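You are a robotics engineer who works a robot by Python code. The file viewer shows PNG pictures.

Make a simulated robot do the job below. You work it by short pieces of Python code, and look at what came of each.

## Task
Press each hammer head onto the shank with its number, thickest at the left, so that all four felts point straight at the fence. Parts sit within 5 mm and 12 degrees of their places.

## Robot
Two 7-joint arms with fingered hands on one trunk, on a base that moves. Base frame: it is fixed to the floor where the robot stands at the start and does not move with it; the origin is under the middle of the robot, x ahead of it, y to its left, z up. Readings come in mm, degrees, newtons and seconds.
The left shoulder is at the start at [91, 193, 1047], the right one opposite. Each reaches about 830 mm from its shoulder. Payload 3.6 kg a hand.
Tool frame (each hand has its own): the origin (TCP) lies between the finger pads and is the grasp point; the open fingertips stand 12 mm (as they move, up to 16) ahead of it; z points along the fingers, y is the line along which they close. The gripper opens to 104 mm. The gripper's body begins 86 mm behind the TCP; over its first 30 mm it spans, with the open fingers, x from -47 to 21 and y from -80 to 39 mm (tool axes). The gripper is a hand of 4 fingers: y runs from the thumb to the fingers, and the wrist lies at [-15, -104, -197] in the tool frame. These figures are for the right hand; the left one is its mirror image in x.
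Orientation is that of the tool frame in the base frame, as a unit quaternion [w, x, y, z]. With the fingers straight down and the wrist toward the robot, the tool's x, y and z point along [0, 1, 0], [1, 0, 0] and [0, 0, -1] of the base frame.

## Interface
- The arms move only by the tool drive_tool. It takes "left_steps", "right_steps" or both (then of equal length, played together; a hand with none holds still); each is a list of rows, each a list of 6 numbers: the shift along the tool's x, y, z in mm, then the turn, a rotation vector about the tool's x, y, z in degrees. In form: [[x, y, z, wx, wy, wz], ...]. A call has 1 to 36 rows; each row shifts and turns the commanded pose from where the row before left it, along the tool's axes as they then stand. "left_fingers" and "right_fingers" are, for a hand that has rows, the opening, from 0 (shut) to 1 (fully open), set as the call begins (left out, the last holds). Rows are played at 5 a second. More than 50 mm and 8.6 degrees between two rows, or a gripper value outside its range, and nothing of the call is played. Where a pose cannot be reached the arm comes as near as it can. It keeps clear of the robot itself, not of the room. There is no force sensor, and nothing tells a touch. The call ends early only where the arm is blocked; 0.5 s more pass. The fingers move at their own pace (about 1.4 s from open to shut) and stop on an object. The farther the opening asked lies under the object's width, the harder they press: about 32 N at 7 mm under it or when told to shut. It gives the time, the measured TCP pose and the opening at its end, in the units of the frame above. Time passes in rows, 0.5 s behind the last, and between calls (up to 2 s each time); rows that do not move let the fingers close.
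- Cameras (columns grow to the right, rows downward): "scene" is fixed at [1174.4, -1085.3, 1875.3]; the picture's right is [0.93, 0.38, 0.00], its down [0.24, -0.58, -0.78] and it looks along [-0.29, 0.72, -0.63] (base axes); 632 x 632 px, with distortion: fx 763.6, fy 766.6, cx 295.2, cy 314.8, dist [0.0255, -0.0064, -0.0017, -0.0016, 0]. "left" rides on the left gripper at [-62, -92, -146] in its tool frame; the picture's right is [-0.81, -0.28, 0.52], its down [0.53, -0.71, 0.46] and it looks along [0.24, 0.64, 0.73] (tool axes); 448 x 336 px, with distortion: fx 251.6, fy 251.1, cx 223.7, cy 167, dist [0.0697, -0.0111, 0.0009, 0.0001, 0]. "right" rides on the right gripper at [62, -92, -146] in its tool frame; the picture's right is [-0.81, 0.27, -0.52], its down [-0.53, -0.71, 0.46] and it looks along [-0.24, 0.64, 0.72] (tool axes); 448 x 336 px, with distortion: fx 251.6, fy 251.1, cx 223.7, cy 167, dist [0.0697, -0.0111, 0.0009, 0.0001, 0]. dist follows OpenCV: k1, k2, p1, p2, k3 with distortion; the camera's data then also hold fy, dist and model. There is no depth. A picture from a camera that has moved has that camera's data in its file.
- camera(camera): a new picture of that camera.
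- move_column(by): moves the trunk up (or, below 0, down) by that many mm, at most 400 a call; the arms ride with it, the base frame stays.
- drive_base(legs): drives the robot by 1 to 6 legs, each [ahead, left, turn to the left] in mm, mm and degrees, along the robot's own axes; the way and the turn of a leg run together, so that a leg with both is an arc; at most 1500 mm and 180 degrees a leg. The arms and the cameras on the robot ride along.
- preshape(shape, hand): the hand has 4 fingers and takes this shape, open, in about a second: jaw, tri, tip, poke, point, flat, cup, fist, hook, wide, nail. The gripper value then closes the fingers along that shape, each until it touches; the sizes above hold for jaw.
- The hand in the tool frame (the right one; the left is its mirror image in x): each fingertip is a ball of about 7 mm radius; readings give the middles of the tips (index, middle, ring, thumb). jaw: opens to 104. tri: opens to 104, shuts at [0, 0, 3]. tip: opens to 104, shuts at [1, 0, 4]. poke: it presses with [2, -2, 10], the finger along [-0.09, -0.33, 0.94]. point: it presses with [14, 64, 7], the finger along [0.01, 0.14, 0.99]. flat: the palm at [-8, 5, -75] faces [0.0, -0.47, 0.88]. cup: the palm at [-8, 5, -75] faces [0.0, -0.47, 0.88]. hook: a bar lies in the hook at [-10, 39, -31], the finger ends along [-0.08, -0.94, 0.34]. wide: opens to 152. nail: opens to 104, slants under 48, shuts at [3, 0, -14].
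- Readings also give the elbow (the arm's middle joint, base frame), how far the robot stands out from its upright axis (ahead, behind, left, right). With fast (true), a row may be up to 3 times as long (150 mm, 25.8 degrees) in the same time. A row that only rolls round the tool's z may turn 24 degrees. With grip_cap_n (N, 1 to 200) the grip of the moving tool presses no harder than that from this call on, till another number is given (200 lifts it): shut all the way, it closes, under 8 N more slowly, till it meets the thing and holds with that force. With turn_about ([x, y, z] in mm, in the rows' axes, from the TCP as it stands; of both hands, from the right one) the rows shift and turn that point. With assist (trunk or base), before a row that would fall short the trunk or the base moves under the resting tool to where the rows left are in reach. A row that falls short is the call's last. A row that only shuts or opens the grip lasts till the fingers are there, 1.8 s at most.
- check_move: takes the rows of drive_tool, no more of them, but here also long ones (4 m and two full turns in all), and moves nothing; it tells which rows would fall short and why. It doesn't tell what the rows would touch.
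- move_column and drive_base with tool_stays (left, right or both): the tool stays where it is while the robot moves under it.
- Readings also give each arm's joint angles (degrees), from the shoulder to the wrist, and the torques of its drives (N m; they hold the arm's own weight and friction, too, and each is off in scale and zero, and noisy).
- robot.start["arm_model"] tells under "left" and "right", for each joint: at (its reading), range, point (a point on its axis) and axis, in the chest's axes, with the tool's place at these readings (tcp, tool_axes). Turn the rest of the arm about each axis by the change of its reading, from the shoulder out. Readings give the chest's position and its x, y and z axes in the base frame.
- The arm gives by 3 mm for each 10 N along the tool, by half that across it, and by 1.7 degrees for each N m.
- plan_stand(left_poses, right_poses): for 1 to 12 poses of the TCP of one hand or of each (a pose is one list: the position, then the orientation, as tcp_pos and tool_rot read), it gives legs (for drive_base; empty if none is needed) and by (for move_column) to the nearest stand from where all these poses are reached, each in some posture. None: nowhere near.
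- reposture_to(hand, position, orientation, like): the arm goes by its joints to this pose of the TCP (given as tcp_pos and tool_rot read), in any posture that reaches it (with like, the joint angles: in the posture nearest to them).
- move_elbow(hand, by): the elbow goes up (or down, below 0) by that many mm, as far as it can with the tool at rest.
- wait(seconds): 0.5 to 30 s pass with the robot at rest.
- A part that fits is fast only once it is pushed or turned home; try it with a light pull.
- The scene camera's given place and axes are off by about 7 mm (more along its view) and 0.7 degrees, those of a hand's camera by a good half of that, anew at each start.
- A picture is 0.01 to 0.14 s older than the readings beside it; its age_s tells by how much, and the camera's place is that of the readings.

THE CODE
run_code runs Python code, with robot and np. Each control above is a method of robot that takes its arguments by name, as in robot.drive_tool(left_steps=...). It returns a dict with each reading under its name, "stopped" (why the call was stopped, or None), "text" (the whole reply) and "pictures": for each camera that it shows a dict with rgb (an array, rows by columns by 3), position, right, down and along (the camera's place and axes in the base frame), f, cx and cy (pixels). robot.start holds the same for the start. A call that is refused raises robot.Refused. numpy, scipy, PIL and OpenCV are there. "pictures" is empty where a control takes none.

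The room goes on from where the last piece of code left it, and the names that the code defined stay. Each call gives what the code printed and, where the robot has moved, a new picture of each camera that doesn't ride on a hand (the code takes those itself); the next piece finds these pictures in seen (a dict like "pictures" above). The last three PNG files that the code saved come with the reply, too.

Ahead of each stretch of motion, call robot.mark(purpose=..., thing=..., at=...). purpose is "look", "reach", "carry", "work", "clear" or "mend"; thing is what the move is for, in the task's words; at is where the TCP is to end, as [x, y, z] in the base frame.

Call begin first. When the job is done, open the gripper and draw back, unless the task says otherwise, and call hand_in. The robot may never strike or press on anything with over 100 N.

Request:
begin()

```text
The code runs in /workdir/runs/start0.
time: 0.0
left_tcp_pos: [435.9, 103.2, 1104.5]
left_tool_rot: [0.0, 0.707, 0.707, 0.001]
left_finger_gap: 103.8
left_shape: jaw
left_fingertips: [[-5.4, 57.8, 2.7], [11.0, 58.5, 4.4], [27.6, 59.5, 0.2], [0.1, -59.0, 2.4]]
left_joint angles: [145.3, 37.9, -57.7, 118.3, 87.8, -115.2, 76.0]
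left_joint torques: [10.76, -1.69, 5.46, -3.24, -0.85, 0.19, 0.24]
left_elbow: [333.7, 363.9, 1149.1]
right_tcp_pos: [445.3, -268.7, 1079.8]
right_tool_rot: [0.0, 0.706, 0.708, 0.001]
right_finger_gap: 103.9
right_shape: jaw
right_fingertips: [[5.9, 57.5, 3.9], [-10.2, 58.7, 4.7], [-28.2, 59.2, 0.2], [-0.2, -58.4, 1.9]]
right_joint angles: [38.3, 122.3, 27.3, 119.8, 108.6, -68.0, 43.0]
right_joint torques: [7.08, 7.6, 5.1, -5.1, -0.39, 0.48, 0.01]
right_elbow: [107.4, -448.0, 1225.5]
trunk travel left (down, up): [-275.0, 261.0]
robot x, y, heading: [0.9, -1.0, -0.0]
stands out: [521.0, 288.0, 439.0, 528.0]
chest position: [74.5, -0.6, 1058.6]
chest axes: [[0.8142, 0.0, -0.5806], [0.0, 1.0, 0.0], [0.5806, 0.0, 0.8142]]
at 0 s; pictures: scene
```

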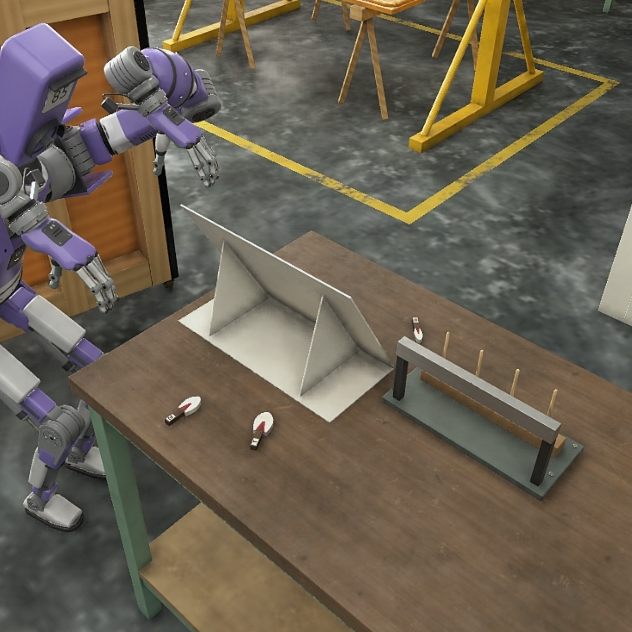

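```python
from PIL import Image
import json
print(robot.start.keys())
for k,v in robot.start.items():
    if k not in ('pictures','text'): print(k, v)
P={}
for c in ['scene','left','right']:
    r=robot.camera(camera=c)
    p=r['pictures'][c]; P[c]=p
    print(c,{k:v for k,v in p.items() if k!='rgb'})
    im=Image.fromarray(p['rgb']); im.resize((im.width*2,im.height*2),Image.LANCZOS).save(c+'.png')
```

```text
dict_keys(['stopped', 'text', 'time', 'left_tcp_pos', 'left_tool_rot', 'left_finger_gap', 'left_shape', 'left_fingertips', 'left_joint angles', 'left_joint torques', 'left_elbow', 'right_tcp_pos', 'right_tool_rot', 'right_finger_gap', 'right_shape', 'right_fingertips', 'right_joint angles', 'right_joint torques', 'right_elbow', 'trunk travel left (down, up)', 'robot x, y, heading', 'stands out', 'chest position', 'chest axes', 'pictures', 'arm_model'])
stopped None
time 0.0
left_tcp_pos [435.9, 103.2, 1104.5]
left_tool_rot [0.0, 0.707, 0.707, 0.001]
left_finger_gap 103.8
left_shape jaw
left_fingertips [[-5.4, 57.8, 2.7], [11.0, 58.5, 4.4], [27.6, 59.5, 0.2], [0.1, -59.0, 2.4]]
left_joint angles [145.3, 37.9, -57.7, 118.3, 87.8, -115.2, 76.0]
left_joint torques [10.76, -1.69, 5.46, -3.24, -0.85, 0.19, 0.24]
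left_elbow [333.7, 363.9, 1149.1]
right_tcp_pos [445.3, -268.7, 1079.8]
right_tool_rot [0.0, 0.706, 0.708, 0.001]
right_finger_gap 103.9
right_shape jaw
right_fingertips [[5.9, 57.5, 3.9], [-10.2, 58.7, 4.7], [-28.2, 59.2, 0.2], [-0.2, -58.4, 1.9]]
right_joint angles [38.3, 122.3, 27.3, 119.8, 108.6, -68.0, 43.0]
right_joint torques [7.08, 7.6, 5.1, -5.1, -0.39, 0.48, 0.01]
right_elbow [107.4, -448.0, 1225.5]
trunk travel left (down, up) [-275.0, 261.0]
robot x, y, heading [0.9, -1.0, -0.0]
stands out [521.0, 288.0, 439.0, 528.0]
chest position [74.5, -0.6, 1058.6]
chest axes [[0.8142, 0.0, -0.5806], [0.0, 1.0, 0.0], [0.5806, 0.0, 0.8142]]
arm_model {'left': {'at': [145.33, 37.9, -57.67, 118.26, 87.79, -115.17, 76.04], 'range': [[-66.0, 170.0], [-23.0, 147.0], [-147.0, 147.0], [2.0, 144.0], [-164.0, 164.0], [-115.0, 115.0], [-172.0, 172.0]], 'point': [[20.0, 124.6, 0.0], [20.0, 192.6, 0.0], [62.0, 250.1, 60.7], [155.8, 364.8, 223.8], [134.0, 290.5, 281.6], [67.4, 118.5, 347.5], [119.9, 118.5, 331.0]], 'axis': [[0.0, -1.0, 0.0], [-0.8225, 0.0, 0.5688], [-0.4488, -0.6143, -0.649], [0.8818, -0.422, -0.2104], [0.3399, 0.8781, -0.3367], [-0.2926, -0.2414, -0.9253], [-0.9535, 0.0004, 0.3014]], 'slides': [False, False, False, False, False, False, False], 'tcp': [266.9, 103.4, 247.5], 'tool_axes': [[0.0003, 1.0, -0.0003], [0.8146, -0.0001, 0.5801], [0.5801, -0.0004, -0.8146]]}, 'right': {'at': [38.29, 122.31, 27.34, 119.81, 108.57, -67.97, 43.02], 'range': [[-66.0, 170.0], [-23.0, 147.0], [-147.0, 147.0], [2.0, 144.0], [-164.0, 164.0], [-115.0, 115.0], [-172.0, 172.0]], 'point': [[20.0, -124.6, 0.0], [20.0, -192.6, 0.0], [-11.0, -271.7, 39.3], [-70.0, -449.2, 155.8], [-20.1, -408.6, 228.0], [89.8, -284.6, 332.4], [142.2, -284.6, 315.9]], 'axis': [[0.0, -1.0, 0.0], [-0.7849, 0.0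, -0.6196], [-0.3312, -0.8452, 0.4195], [-0.8257, 0.4748, 0.3047], [0.5609, 0.6332, 0.5334], [0.2058, -0.7307, 0.6509], [0.9537, 0.0008, -0.3007]], 'slides': [False, False, False, False, False, False, False], 'tcp': [289.3, -269.5, 232.5], 'tool_axes': [[-0.0009, 1.0, -0.0003], [0.8141, 0.001, 0.5807], [0.5807, 0.0003, -0.8141]]}}
scene {'position': array([ 1174.4, -1085.3,  1875.3]), 'right': array([0.9266, 0.3761, 0.    ]), 'down': array([ 0.2373, -0.5847, -0.7758]), 'along': array([-0.2917,  0.7189, -0.631 ]), 'f': 763.6, 'cx': 295.2, 'cy': 314.8, 'fy': 766.6, 'dist': array([ 0.0255, -0.0064, -0.0017, -0.0016,  0.    ]), 'model': 'radial', 'age_s': 0.024}
left {'position': array([ 343.5,   39.9, 1252.3]), 'right': array([-0.275 , -0.8107, -0.5169]), 'down': array([-0.7138,  0.5323, -0.4551]), 'along': array([ 0.644 ,  0.2438, -0.7251]), 'f': 251.6, 'cx': 223.7, 'cy': 167.0, 'fy': 251.1, 'dist': array([ 0.0697, -0.0111,  0.0009,  0.0001,  0.    ]), 'model': 'radial', 'age_s': 0.024}
right {'position': array([ 352.6, -207.6, 1224.8]), 'right': array([ 0.277 , -0.8105,  0.5161]), 'down': array([-0.7139, -0.5331, -0.454 ]), 'along': array([ 0.6431, -0.2426, -0.7263]), 'f': 251.6, 'cx': 223.7, 'cy': 167.0, 'fy': 251.1, 'dist': array([ 0.0697, -0.0111,  0.0009,  0.0001,  0.    ]), 'model': 'radial', 'age_s': 0.045}
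at 0 s; pictures: scene.png, left.png, right.png
```

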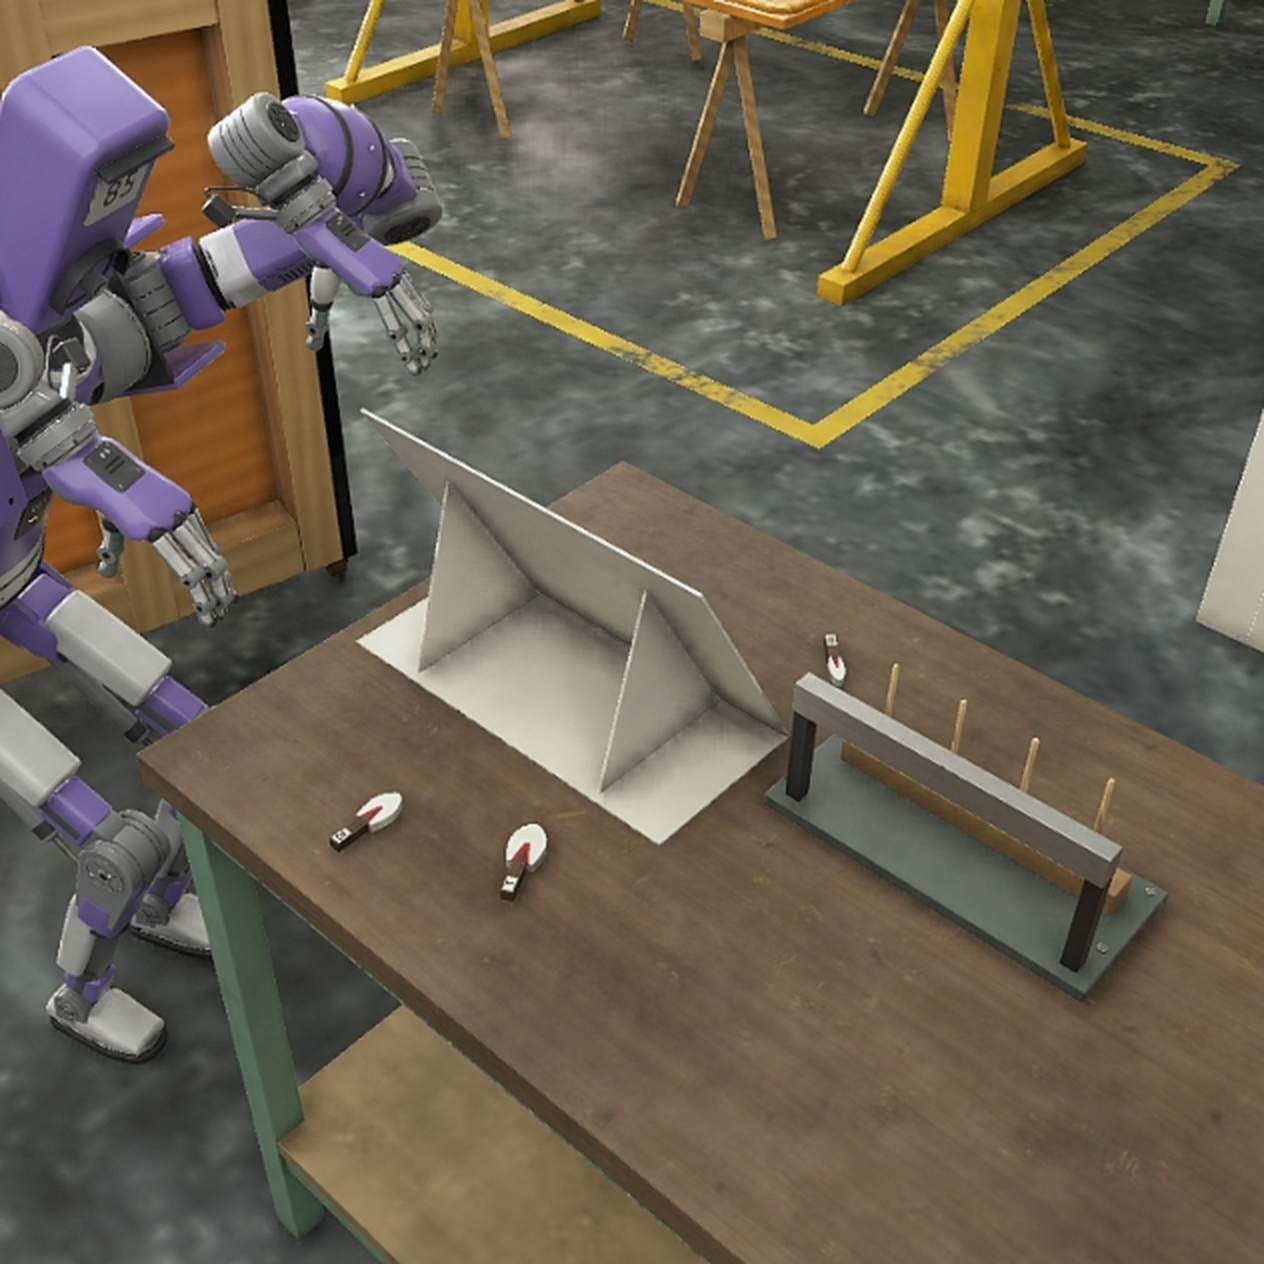

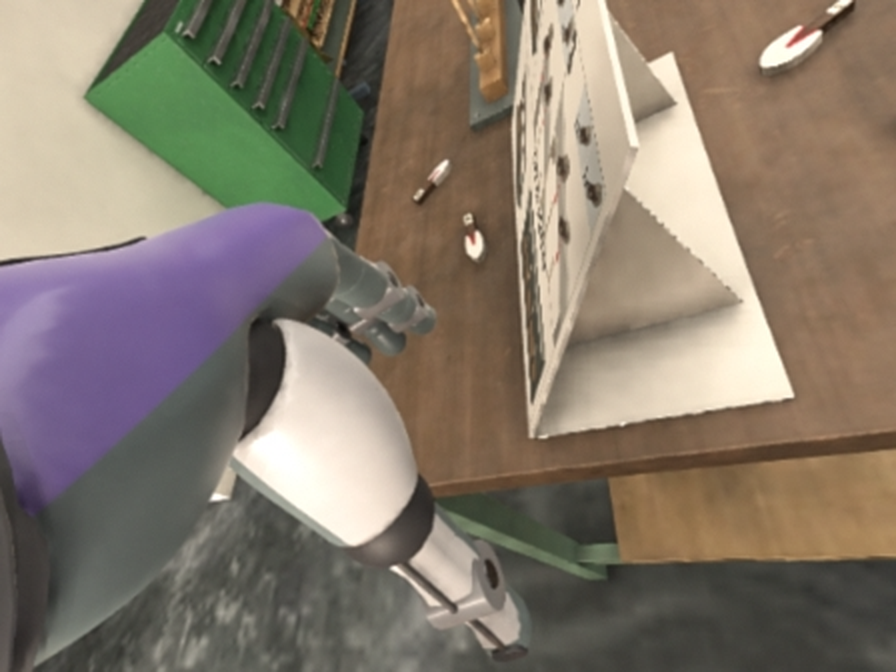

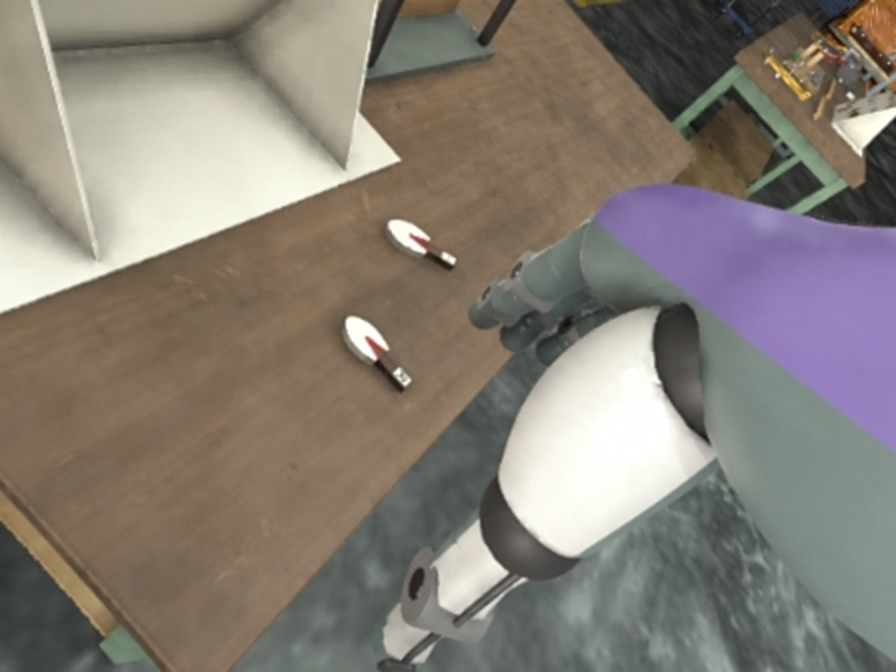

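```python
import cv2
from scipy.spatial.transform import Rotation as Rot
np.set_printoptions(precision=2,suppress=True,linewidth=160)
def KD(p): return np.array([[p['f'],0,p['cx']],[0,p.get('fy',p['f']),p['cy']],[0,0,1.]]),np.array(p['dist'],float)
def RM(p): return np.array([p['right'],p['down'],p['along']],float)
def ray(p,u,v):
    K,D=KD(p); n=cv2.undistortPoints(np.array([[[u,v]]],float),K,D)[0,0]
    d=RM(p).T@np.array([n[0],n[1],1.]); return np.array(p['position'],float),d/np.linalg.norm(d)
def proj(p,X):
    X=np.atleast_2d(np.array(X,float)); K,D=KD(p)
    Xc=(X-np.array(p['position']))@RM(p).T
    return cv2.projectPoints(Xc,np.zeros(3),np.zeros(3),K,D)[0][:,0]
def onz(p,u,v,z):
    o,d=ray(p,u,v); return o+d*(z-o[2])/d[2]
def tri(*obs):
    A=np.zeros((3,3));b=np.zeros(3);rs=[]
    for p,u,v in obs:
        o,d=ray(p,u,v);M=np.eye(3)-np.outer(d,d);A+=M;b+=M@o;rs.append((o,M))
    X=np.linalg.solve(A,b); return X,[round(float(np.linalg.norm(M@(X-o))),1) for o,M in rs]
def crop(p,u0,v0,u1,v1,s,name,grid=10):
    from PIL import ImageDraw
    im=Image.fromarray(p['rgb']).crop((u0,v0,u1,v1)).resize(((u1-u0)*s,(v1-v0)*s),Image.BICUBIC)
    d=ImageDraw.Draw(im)
    if grid:
        for u in range((u0//grid+1)*grid,u1,grid):
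            x=(u-u0+.5)*s; d.line([x,0,x,6],fill=(255,255,0)); d.text((x+2,6),str(u),fill=(255,255,0))
        for v in range((v0//grid+1)*grid,v1,grid):
            y=(v-v0+.5)*s; d.line([0,y,6,y],fill=(255,255,0)); d.text((8,y-4),str(v),fill=(255,255,0))
    if name: im.save(name)
    return im
S,L,R=P['scene'],P['left'],P['right']
h=lambda a:(a-0.5)/2
print('stand corner far right',tri((S,h(660),h(843)),(R,h(400),h(160)),(L,h(672),h(53))))
print('stand corner near right',tri((S,h(357),h(641)),(L,h(793),h(397))))
print('rack near right',tri((S,h(765),h(798)),(S,h(765),h(798)+.01),(R,h(366),h(80))))
print('rack far right',tri((S,h(1085),h(990)),(R,h(492),h(53))))
print('head A tail',tri((S,h(338),h(838)),(R,h(402),h(378))))
print('head B tail',tri((S,h(510),h(885)),(R,h(447),h(259))))
print('head C tail',tri((S,h(831),h(642)),(L,h(420),h(194))))
print('stand top near',tri((S,h(362),h(410)),(L,h(636),h(148))))
crop(S,150,380,300,465,8,'a.png'); crop(S,370,300,600,510,5,'b.png'); crop(L,190,0,330,150,7,'c.png')
```

```text
stand corner far right (array([ 872.75, -189.57,  852.75]), [8.4, 7.4, 5.1])
stand corner near right (array([479.91, -38.25, 857.02]), [5.6, 5.6])
rack near right (array([ 948.55, -107.39,  866.84]), [3.6, 3.6, 7.2])
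rack far right (array([1251.01, -218.74,  863.51]), [6.9, 6.9])
head A tail (array([ 604.38, -298.39,  864.46]), [6.6, 6.6])
head B tail (array([ 770.71, -291.36,  863.22]), [7.0, 7.0])
head C tail (array([943.33, 141.07, 858.79]), [5.3, 5.3])
stand top near (array([ 495.37,   -2.41, 1116.16]), [5.4, 5.4])
at 0 s; pictures: a.png, b.png, c.png
```

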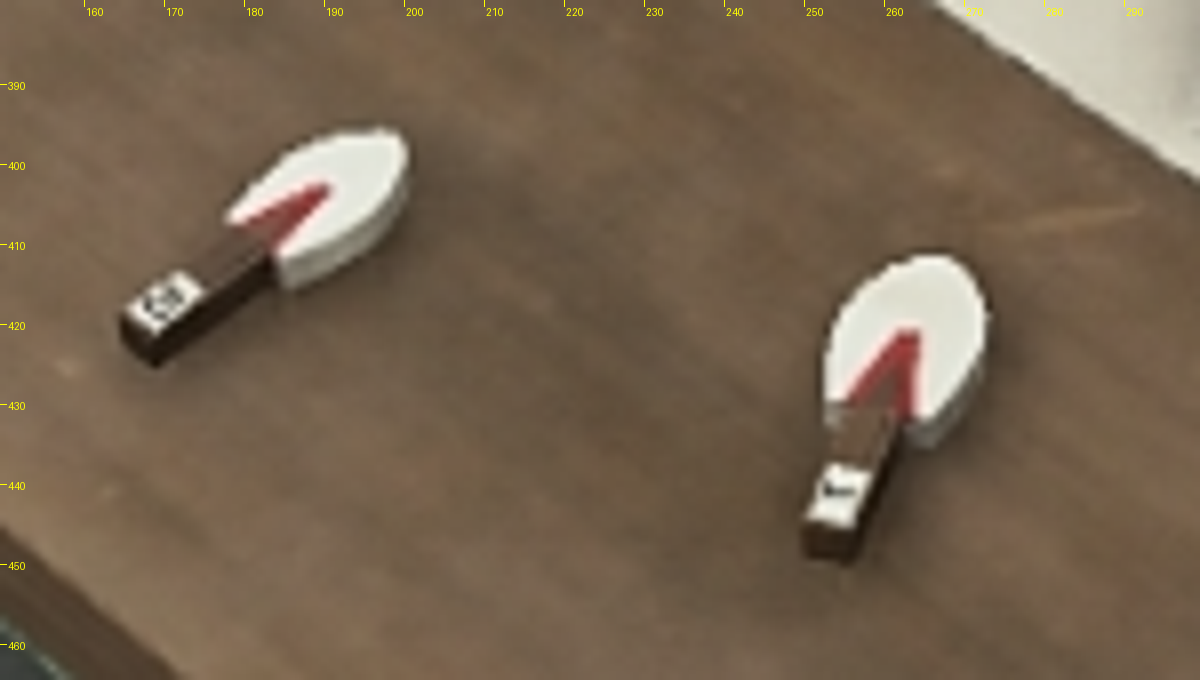

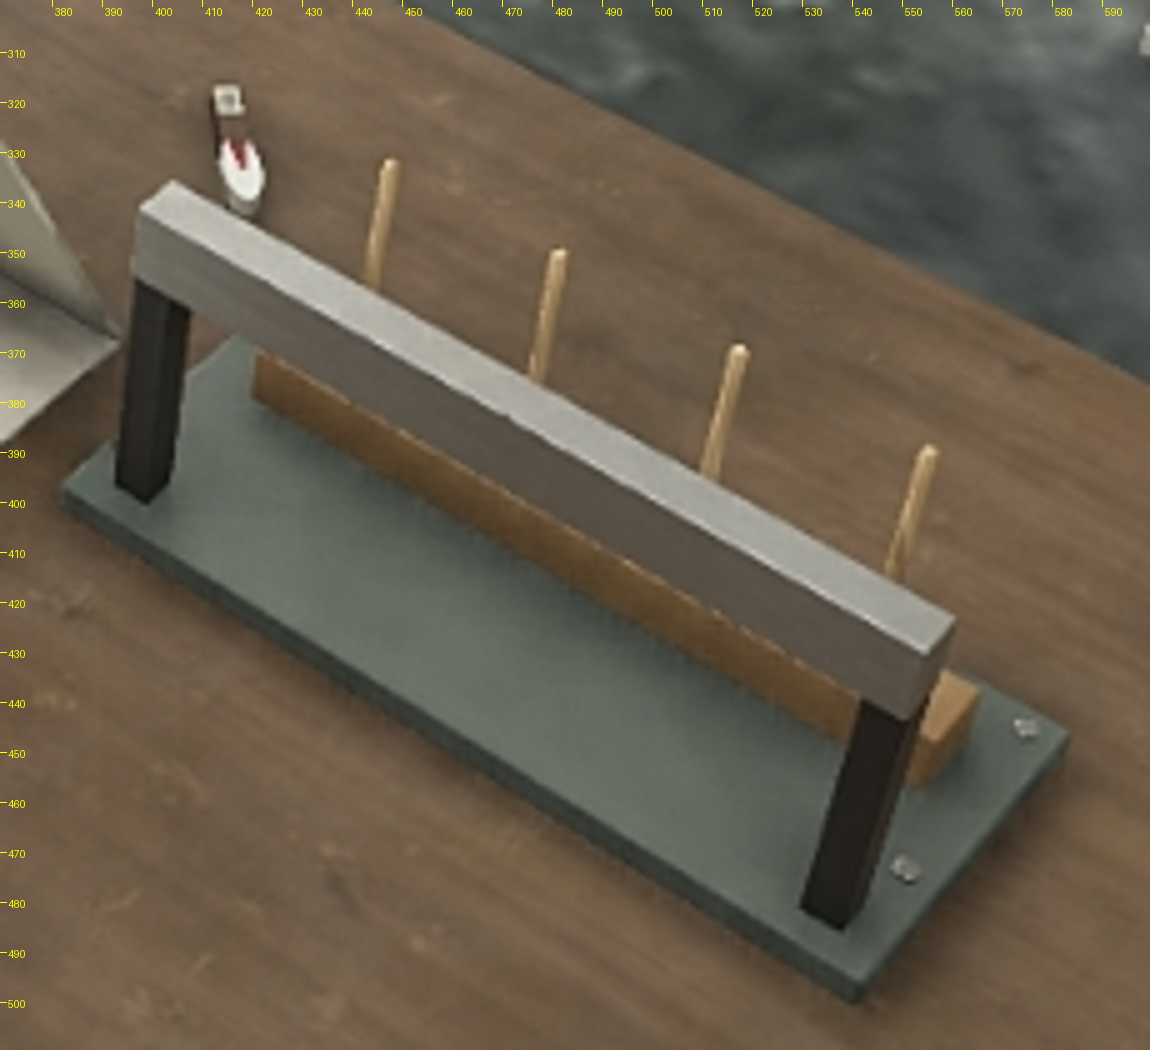

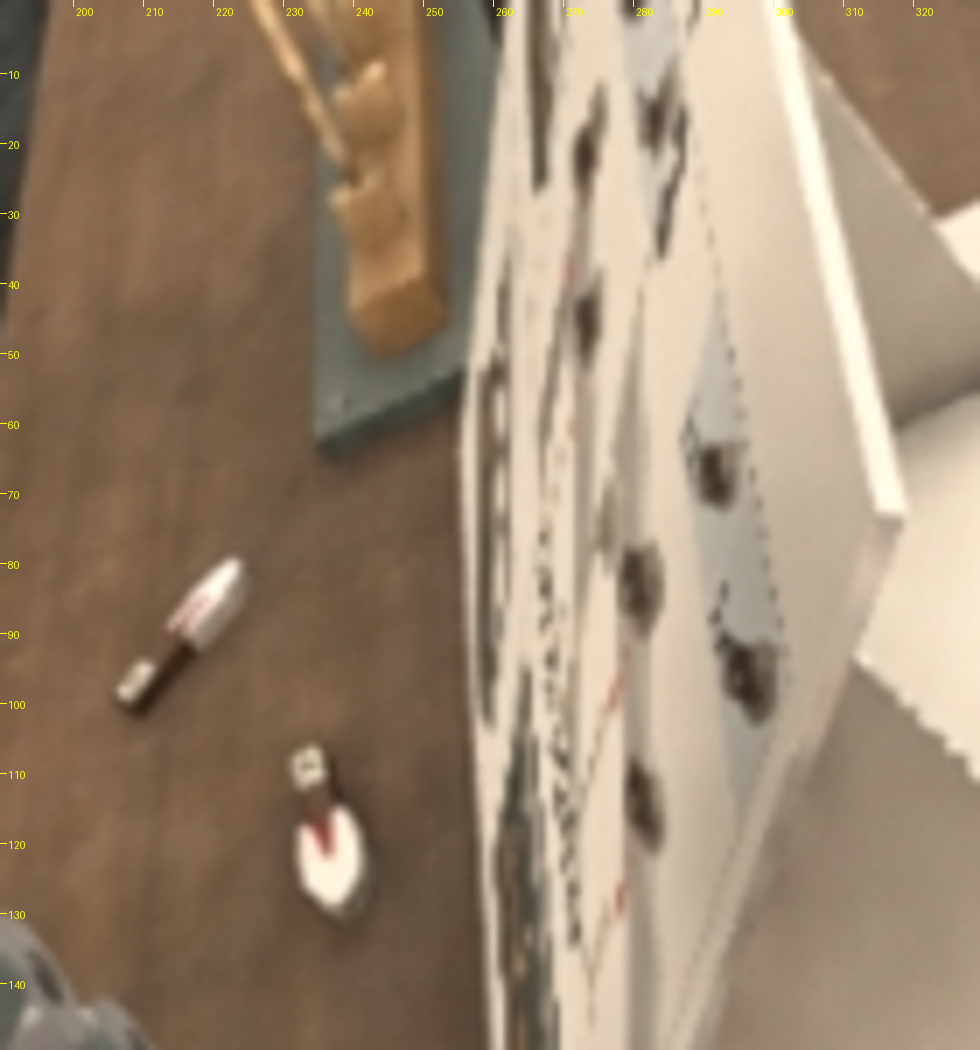

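```python
Z=853
for n,(u,v) in dict(tab_nr=(140,757),tab_nl=(622,461),tab_r2=(737,1262),tab_l2=(1262,778),st_nr=(357,641),st_fr=(660,843),st_fl=(786,737)).items():
    print(n,onz(S,h(u),h(v),Z))
for n,(u,v) in dict(rk_nr=(382,397),rk_fr=(541,496),rk_fl=(583.5,446),rk_nl=(417,367)).items():
    print(n,onz(S,u,v,Z+10))
def ortho(p,x0,x1,y0,y1,z,s):
    xs=np.arange(x1,x0,-s); ys=np.arange(y1,y0,-s)
    G=np.stack(np.meshgrid(xs,ys,indexing='ij'),-1); X=np.concatenate([G,np.full(G.shape[:2]+(1,),z)],-1).reshape(-1,3)
    uv=proj(p,X).reshape(G.shape[0],G.shape[1],2).astype(np.float32)
    dep=((X-p['position'])@p['along']).reshape(G.shape[:2]); nn=((X-p['position'])@RM(p).T); bad=(dep<10)|((np.hypot(nn[:,0],nn[:,1])/np.abs(nn[:,2])).reshape(G.shape[:2])>1.3)
    uv[bad]=-10
    im=cv2.remap(p['rgb'],uv[...,0],uv[...,1],cv2.INTER_CUBIC)
    return im
def orthosave(p,x0,x1,y0,y1,z,s,name,grid=100):
    from PIL import ImageDraw
    im=Image.fromarray(ortho(p,x0,x1,y0,y1,z,s)); d=ImageDraw.Draw(im)
    for x in range(int(np.ceil(x0/grid))*grid,int(x1),grid):
        r=(x1-x)/s; d.line([0,r,10,r],fill=(255,255,0)); d.text((12,r-5),str(x),fill=(255,255,0))
        for y in range(int(np.ceil(y0/grid))*grid,int(y1),grid):
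            c=(y1-y)/s; d.ellipse([c-1,r-1,c+1,r+1],fill=(0,255,255))
    for y in range(int(np.ceil(y0/grid))*grid,int(y1),grid):
        c=(y1-y)/s; d.line([c,0,c,10],fill=(255,255,0)); d.text((c+2,10),str(y),fill=(255,255,0))
    if name: im.save(name)
    return im
orthosave(S,300,1700,-700,500,Z,1.2,'a.png');orthosave(L,300,1700,-700,700,Z,1.4,'b.png');orthosave(S,-1500,2500,-1500,3000,0,4,'c.png',500)
```

```text
tab_nr [ 373.34 -261.89  853.  ]
tab_nl [614.11 397.06 853.  ]
tab_r2 [1060.98 -531.86  853.  ]
tab_l2 [1373.39  112.94  853.  ]
st_nr [481.02 -29.82 853.  ]
st_fr [ 874.42 -179.31  853.  ]
st_fl [940.54  -1.75 853.  ]
rk_nr [946.4  -94.66 863.  ]
rk_fr [1251.77 -212.84  863.  ]
rk_fl [1304.49  -77.    863.  ]
rk_nl [985.39   8.71 863.  ]
at 0 s; pictures: a.png, b.png, c.png
```

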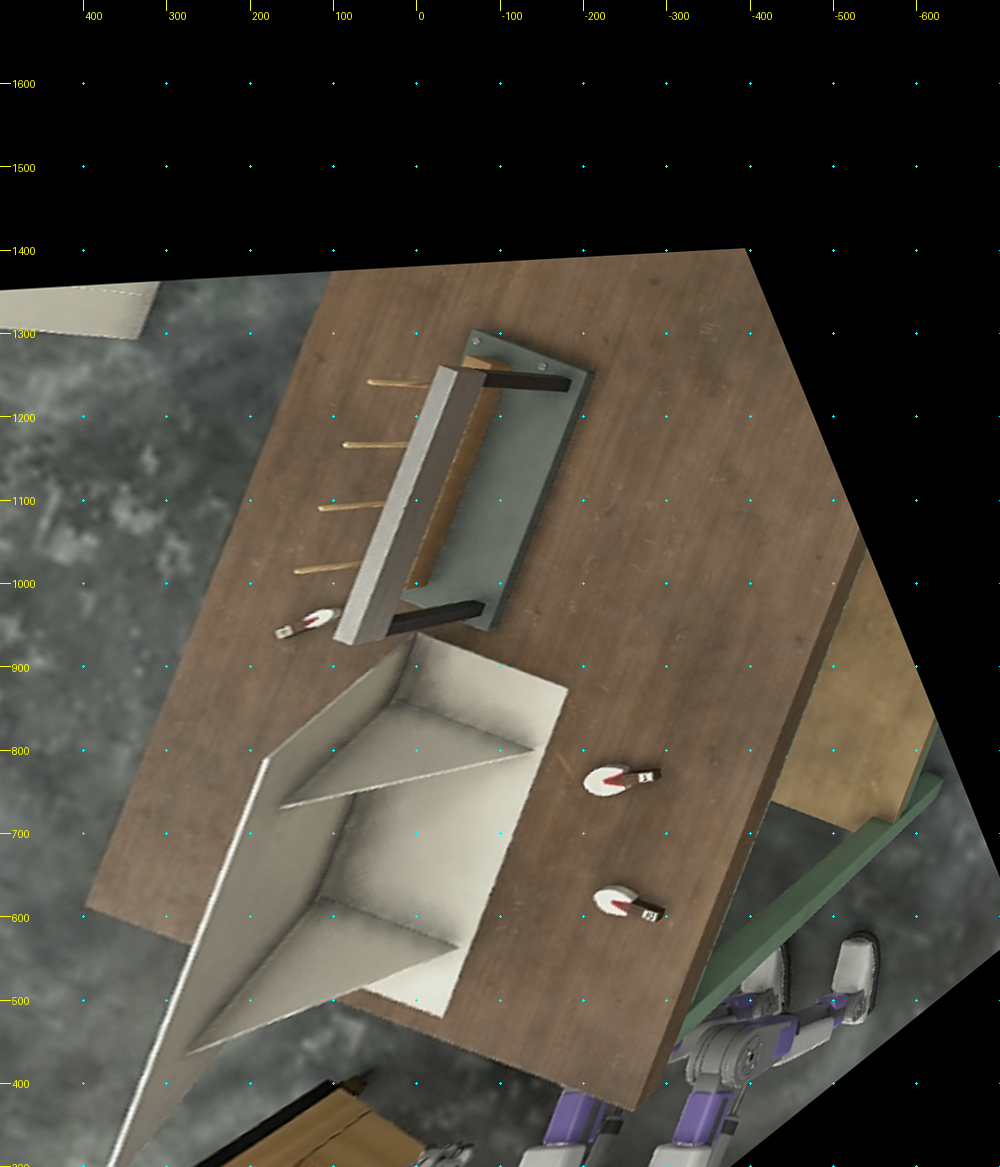

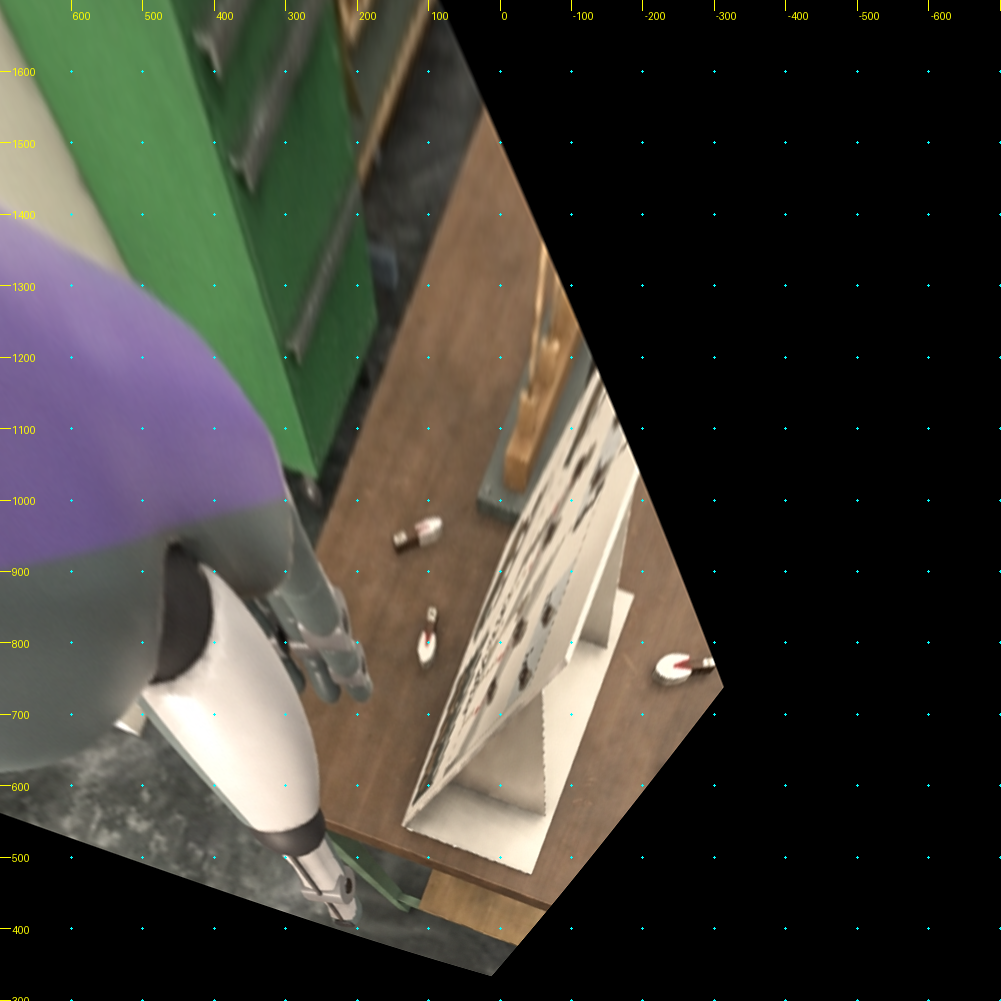

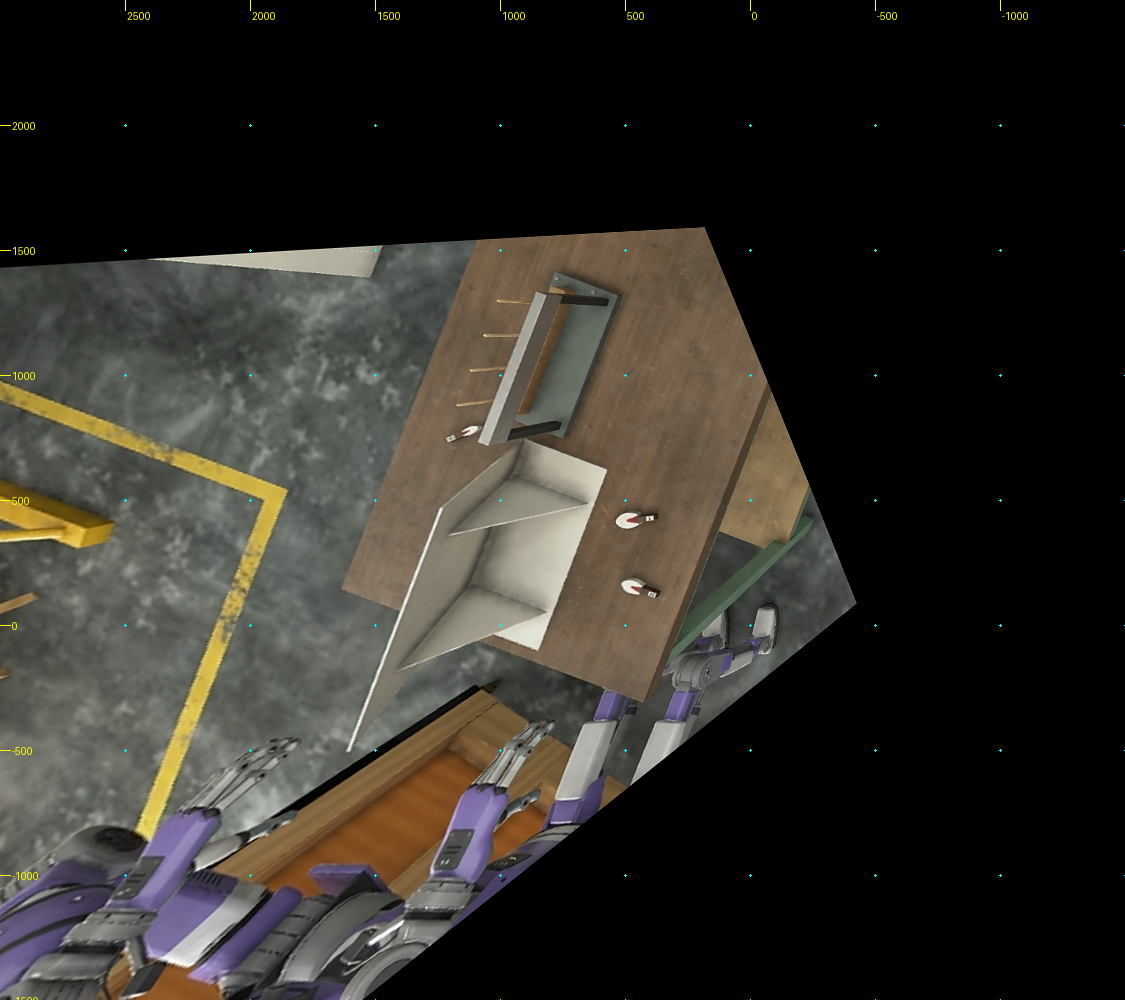

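```python
def warp(p,O,ex,ey,W,H,s):
    a=np.arange(0,W,s);b=np.arange(0,H,s)
    X=np.array(O)[None,None]+b[:,None,None]*np.array(ey)[None,None]+a[None,:,None]*np.array(ex)[None,None]
    uv=proj(p,X.reshape(-1,3)).reshape(len(b),len(a),2).astype(np.float32)
    return Image.fromarray(cv2.remap(p['rgb'],uv[...,0],uv[...,1],cv2.INTER_CUBIC))
th=np.radians(-21); U=np.array([np.cos(th),np.sin(th),0]); V=np.array([-np.sin(th),np.cos(th),0]); Zv=np.array([0,0,1.])
b0=onz(L,h(530),h(435),856); print(b0)
o,d=ray(L,h(630),h(147)); t=((b0-o)@U)/(d@U); t0=o+t*d; print(t0)
ey=(b0-t0)/np.linalg.norm(b0-t0); print(np.linalg.norm(b0-t0))
warp(L,t0+U*430,-U,ey,440,310,0.4).save('a.png')
crop(R,160,100,240,205,10,'b.png')
ims=[crop(S,158,390,208,430,14,None,0),crop(S,240,405,290,455,14,None,0)]
im=Image.new('RGB',(1400,700)); im.paste(ims[0],(0,0)); im.paste(ims[1],(700,0)); 
im=Image.fromarray((255*(np.array(im)/255.)**0.6).astype(np.uint8)); im.save('c.png')
```

```text
[544.93 136.   856.  ]
[ 491.19   -3.99 1116.77]
300.8080982399933
at 0 s; pictures: a.png, b.png, c.png
```

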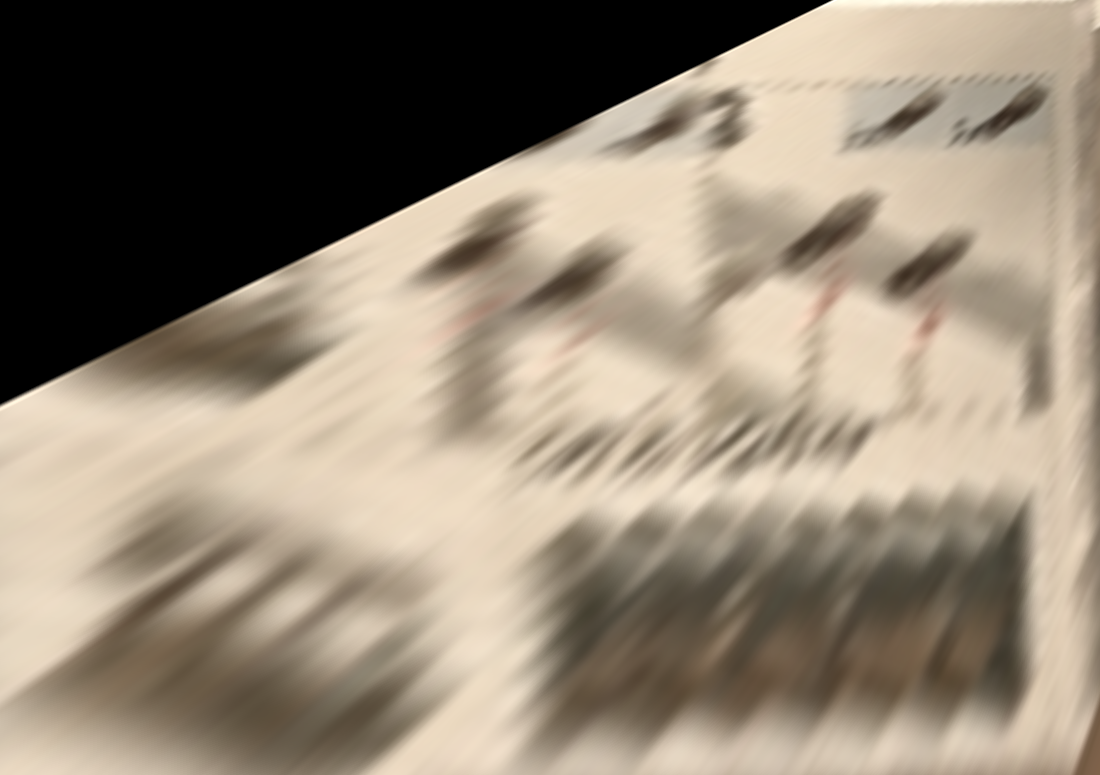

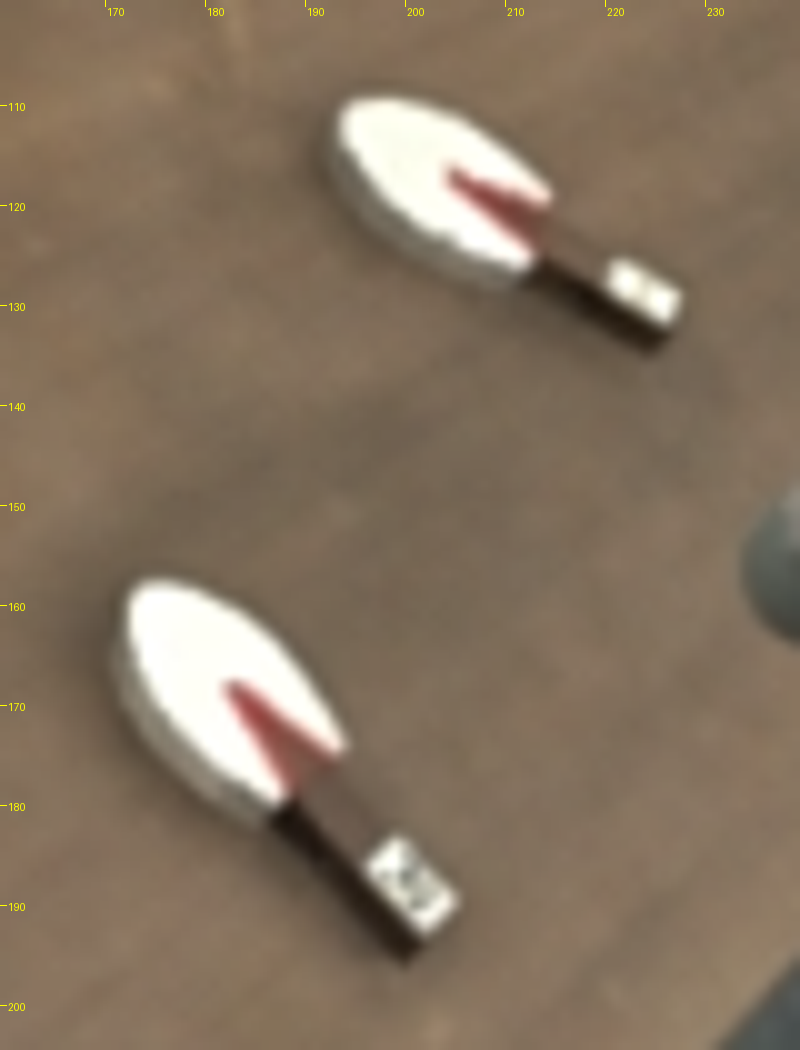

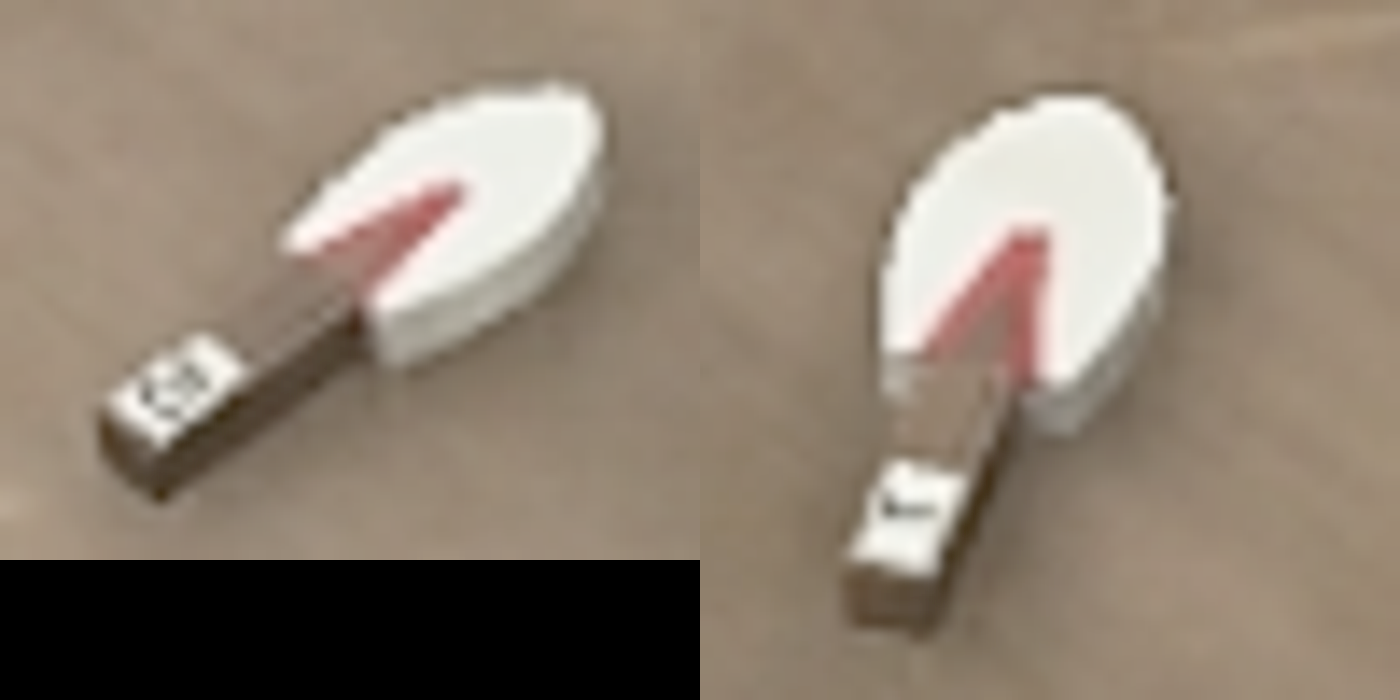

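```python
def avg(c,n=6):
    ps=[robot.camera(camera=c)['pictures'][c] for i in range(n)]
    p=dict(ps[-1]); a=np.mean([q['rgb'].astype(float) for q in ps],0); p['f32']=a; p['rgb']=np.clip(a+.5,0,255).astype(np.uint8); 
    return p
S=avg('scene');R=avg('right');L=avg('left')
print(np.abs(S['rgb'].astype(int)-P['scene']['rgb']).mean())
def bright(im,lo=10,hi=110): return Image.fromarray(np.clip((np.array(im).astype(float)-lo)/(hi-lo)*255,0,255).astype(np.uint8))
def sheet(ims,name,cols=2):
    w=max(i.width for i in ims);hh=max(i.height for i in ims);rows=(len(ims)+cols-1)//cols
    o=Image.new('RGB',(w*cols,hh*rows))
    for k,i in enumerate(ims): o.paste(i,((k%cols)*w,(k//cols)*hh))
    o.save(name)
sheet([bright(crop(S,160,400,195,430,16,None,0)),bright(crop(S,240,422,275,452,16,None,0)),bright(crop(R,178,170,213,200,16,None,0)),bright(crop(R,200,112,235,142,16,None,0)),bright(crop(L,198,76,233,106,16,None,0)),bright(crop(S,400,312,435,342,16,None,0))],'a.png')
```

```text
0.6190914917481173
at 0 s; pictures: a.png
```

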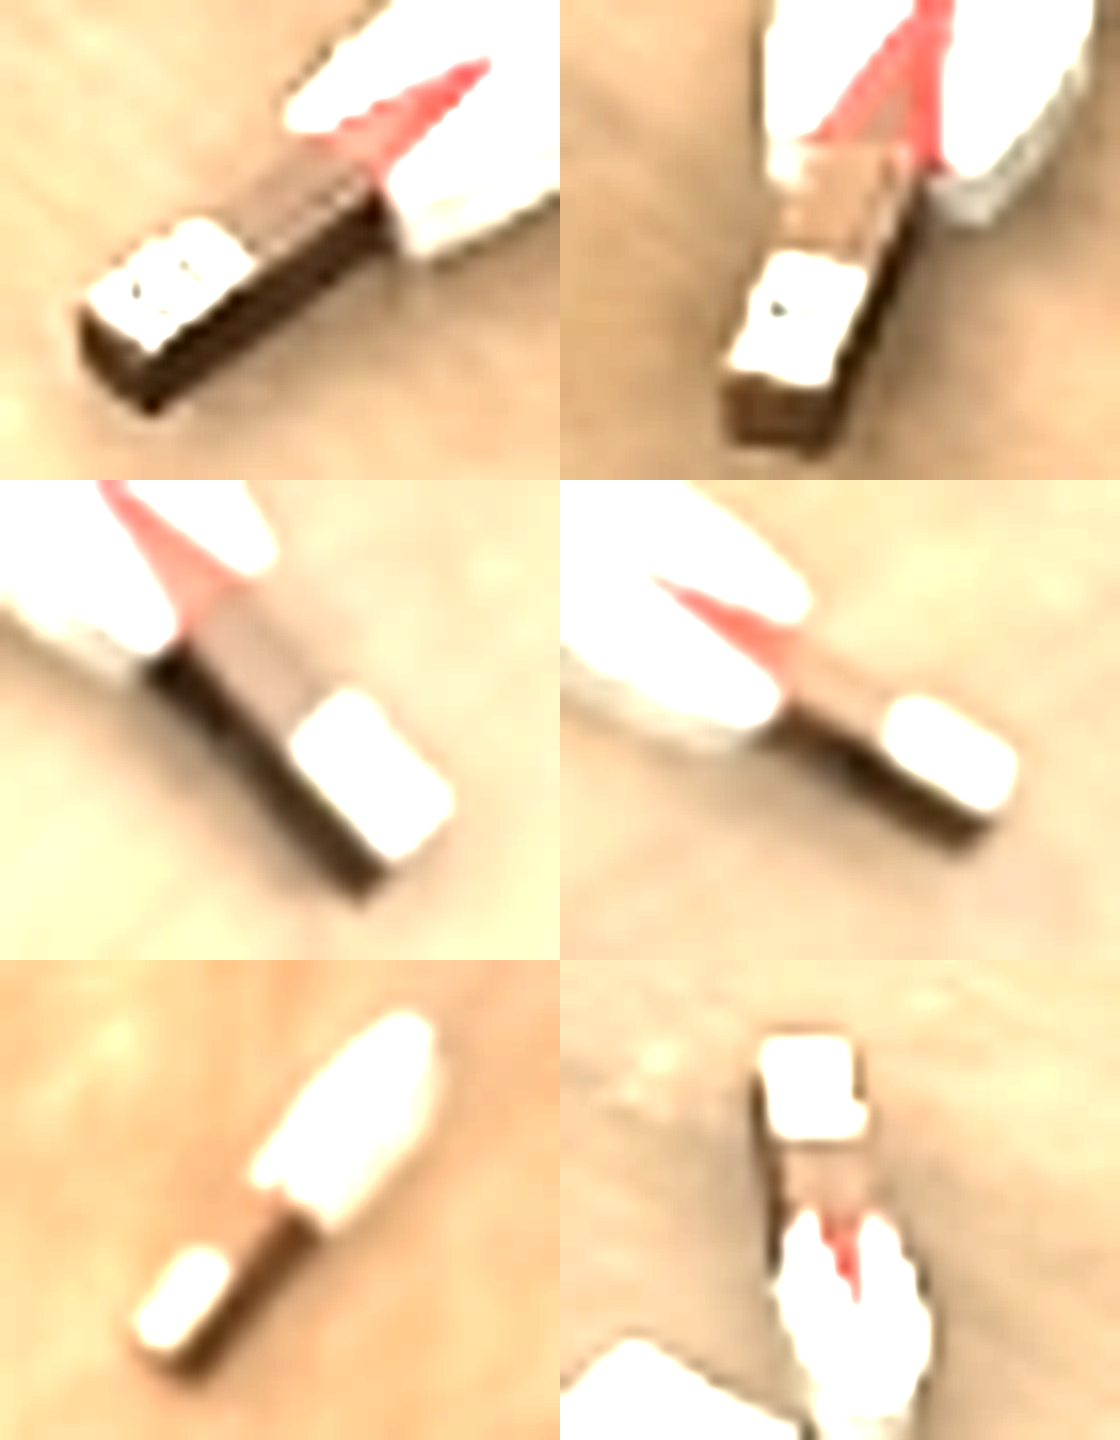

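```python
robot.mark(purpose="reach",thing="hammer head 1",at=[765,-232,862])
r=robot.preshape(shape='tip',hand='right'); print(r['text'])
r=robot.preshape(shape='tri',hand='left'); print(r['left_fingertips'],r['right_fingertips'])
last=r
S1=avg('scene',3);R1=avg('right',3);L1=avg('left',3)
sheet([crop(S1,20,200,140,320,6,None,0),crop(S1,120,80,240,200,6,None,0)],'a.png')
sheet([crop(L1,0,0,448,336,2,None,0),crop(R1,0,0,448,336,2,None,0)],'b.png')
```

```text
time: 0.9
left_tcp_pos: [435.9, 103.2, 1104.5]
left_tool_rot: [0.0, 0.707, 0.707, 0.001]
left_finger_gap: 103.8
left_shape: jaw
left_fingertips: [[-5.4, 57.8, 2.7], [11.0, 58.5, 4.4], [27.6, 59.5, 0.2], [0.1, -59.0, 2.4]]
left_joint angles: [145.3, 37.9, -57.7, 118.3, 87.8, -115.2, 76.0]
left_joint torques: [10.57, -2.05, 5.4, -3.38, -0.81, 0.22, 0.22]
left_elbow: [331.6, 365.1, 1149.7]
right_tcp_pos: [445.2, -268.7, 1079.9]
right_tool_rot: [0.0, 0.707, 0.707, 0.001]
right_finger_gap: 103.0
right_shape: tip
right_fingertips: [[1.0, 57.9, 2.4], [-9.2, -3.4, -43.1], [-25.0, -6.5, -49.6], [-0.2, -58.4, 1.9]]
right_joint angles: [38.3, 122.3, 27.3, 119.8, 108.6, -68.0, 43.0]
right_joint torques: [6.94, 7.5, 4.9, -5.2, -0.37, 0.49, 0.02]
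right_elbow: [107.4, -448.0, 1225.5]
trunk travel left (down, up): [-275.0, 261.0]
robot x, y, heading: [0.9, -1.0, -0.0]
stands out: [512.0, 288.0, 439.0, 528.0]
chest position: [74.5, -0.6, 1058.6]
chest axes: [[0.8142, 0.0, -0.5806], [0.0, 1.0, 0.0], [0.5806, 0.0, 0.8142]]
[[-7.3, 59.1, 2.9], [8.6, 59.0, 3.6], [25.7, -7.7, -50.7], [0.1, -59.0, 2.4]] [[0.1, 57.8, 2.8], [-9.4, -4.2, -47.2], [-25.8, -6.8, -54.8], [0.5, -59.9, 1.3]]
at 2 s; pictures: scene, a.png, b.png
```

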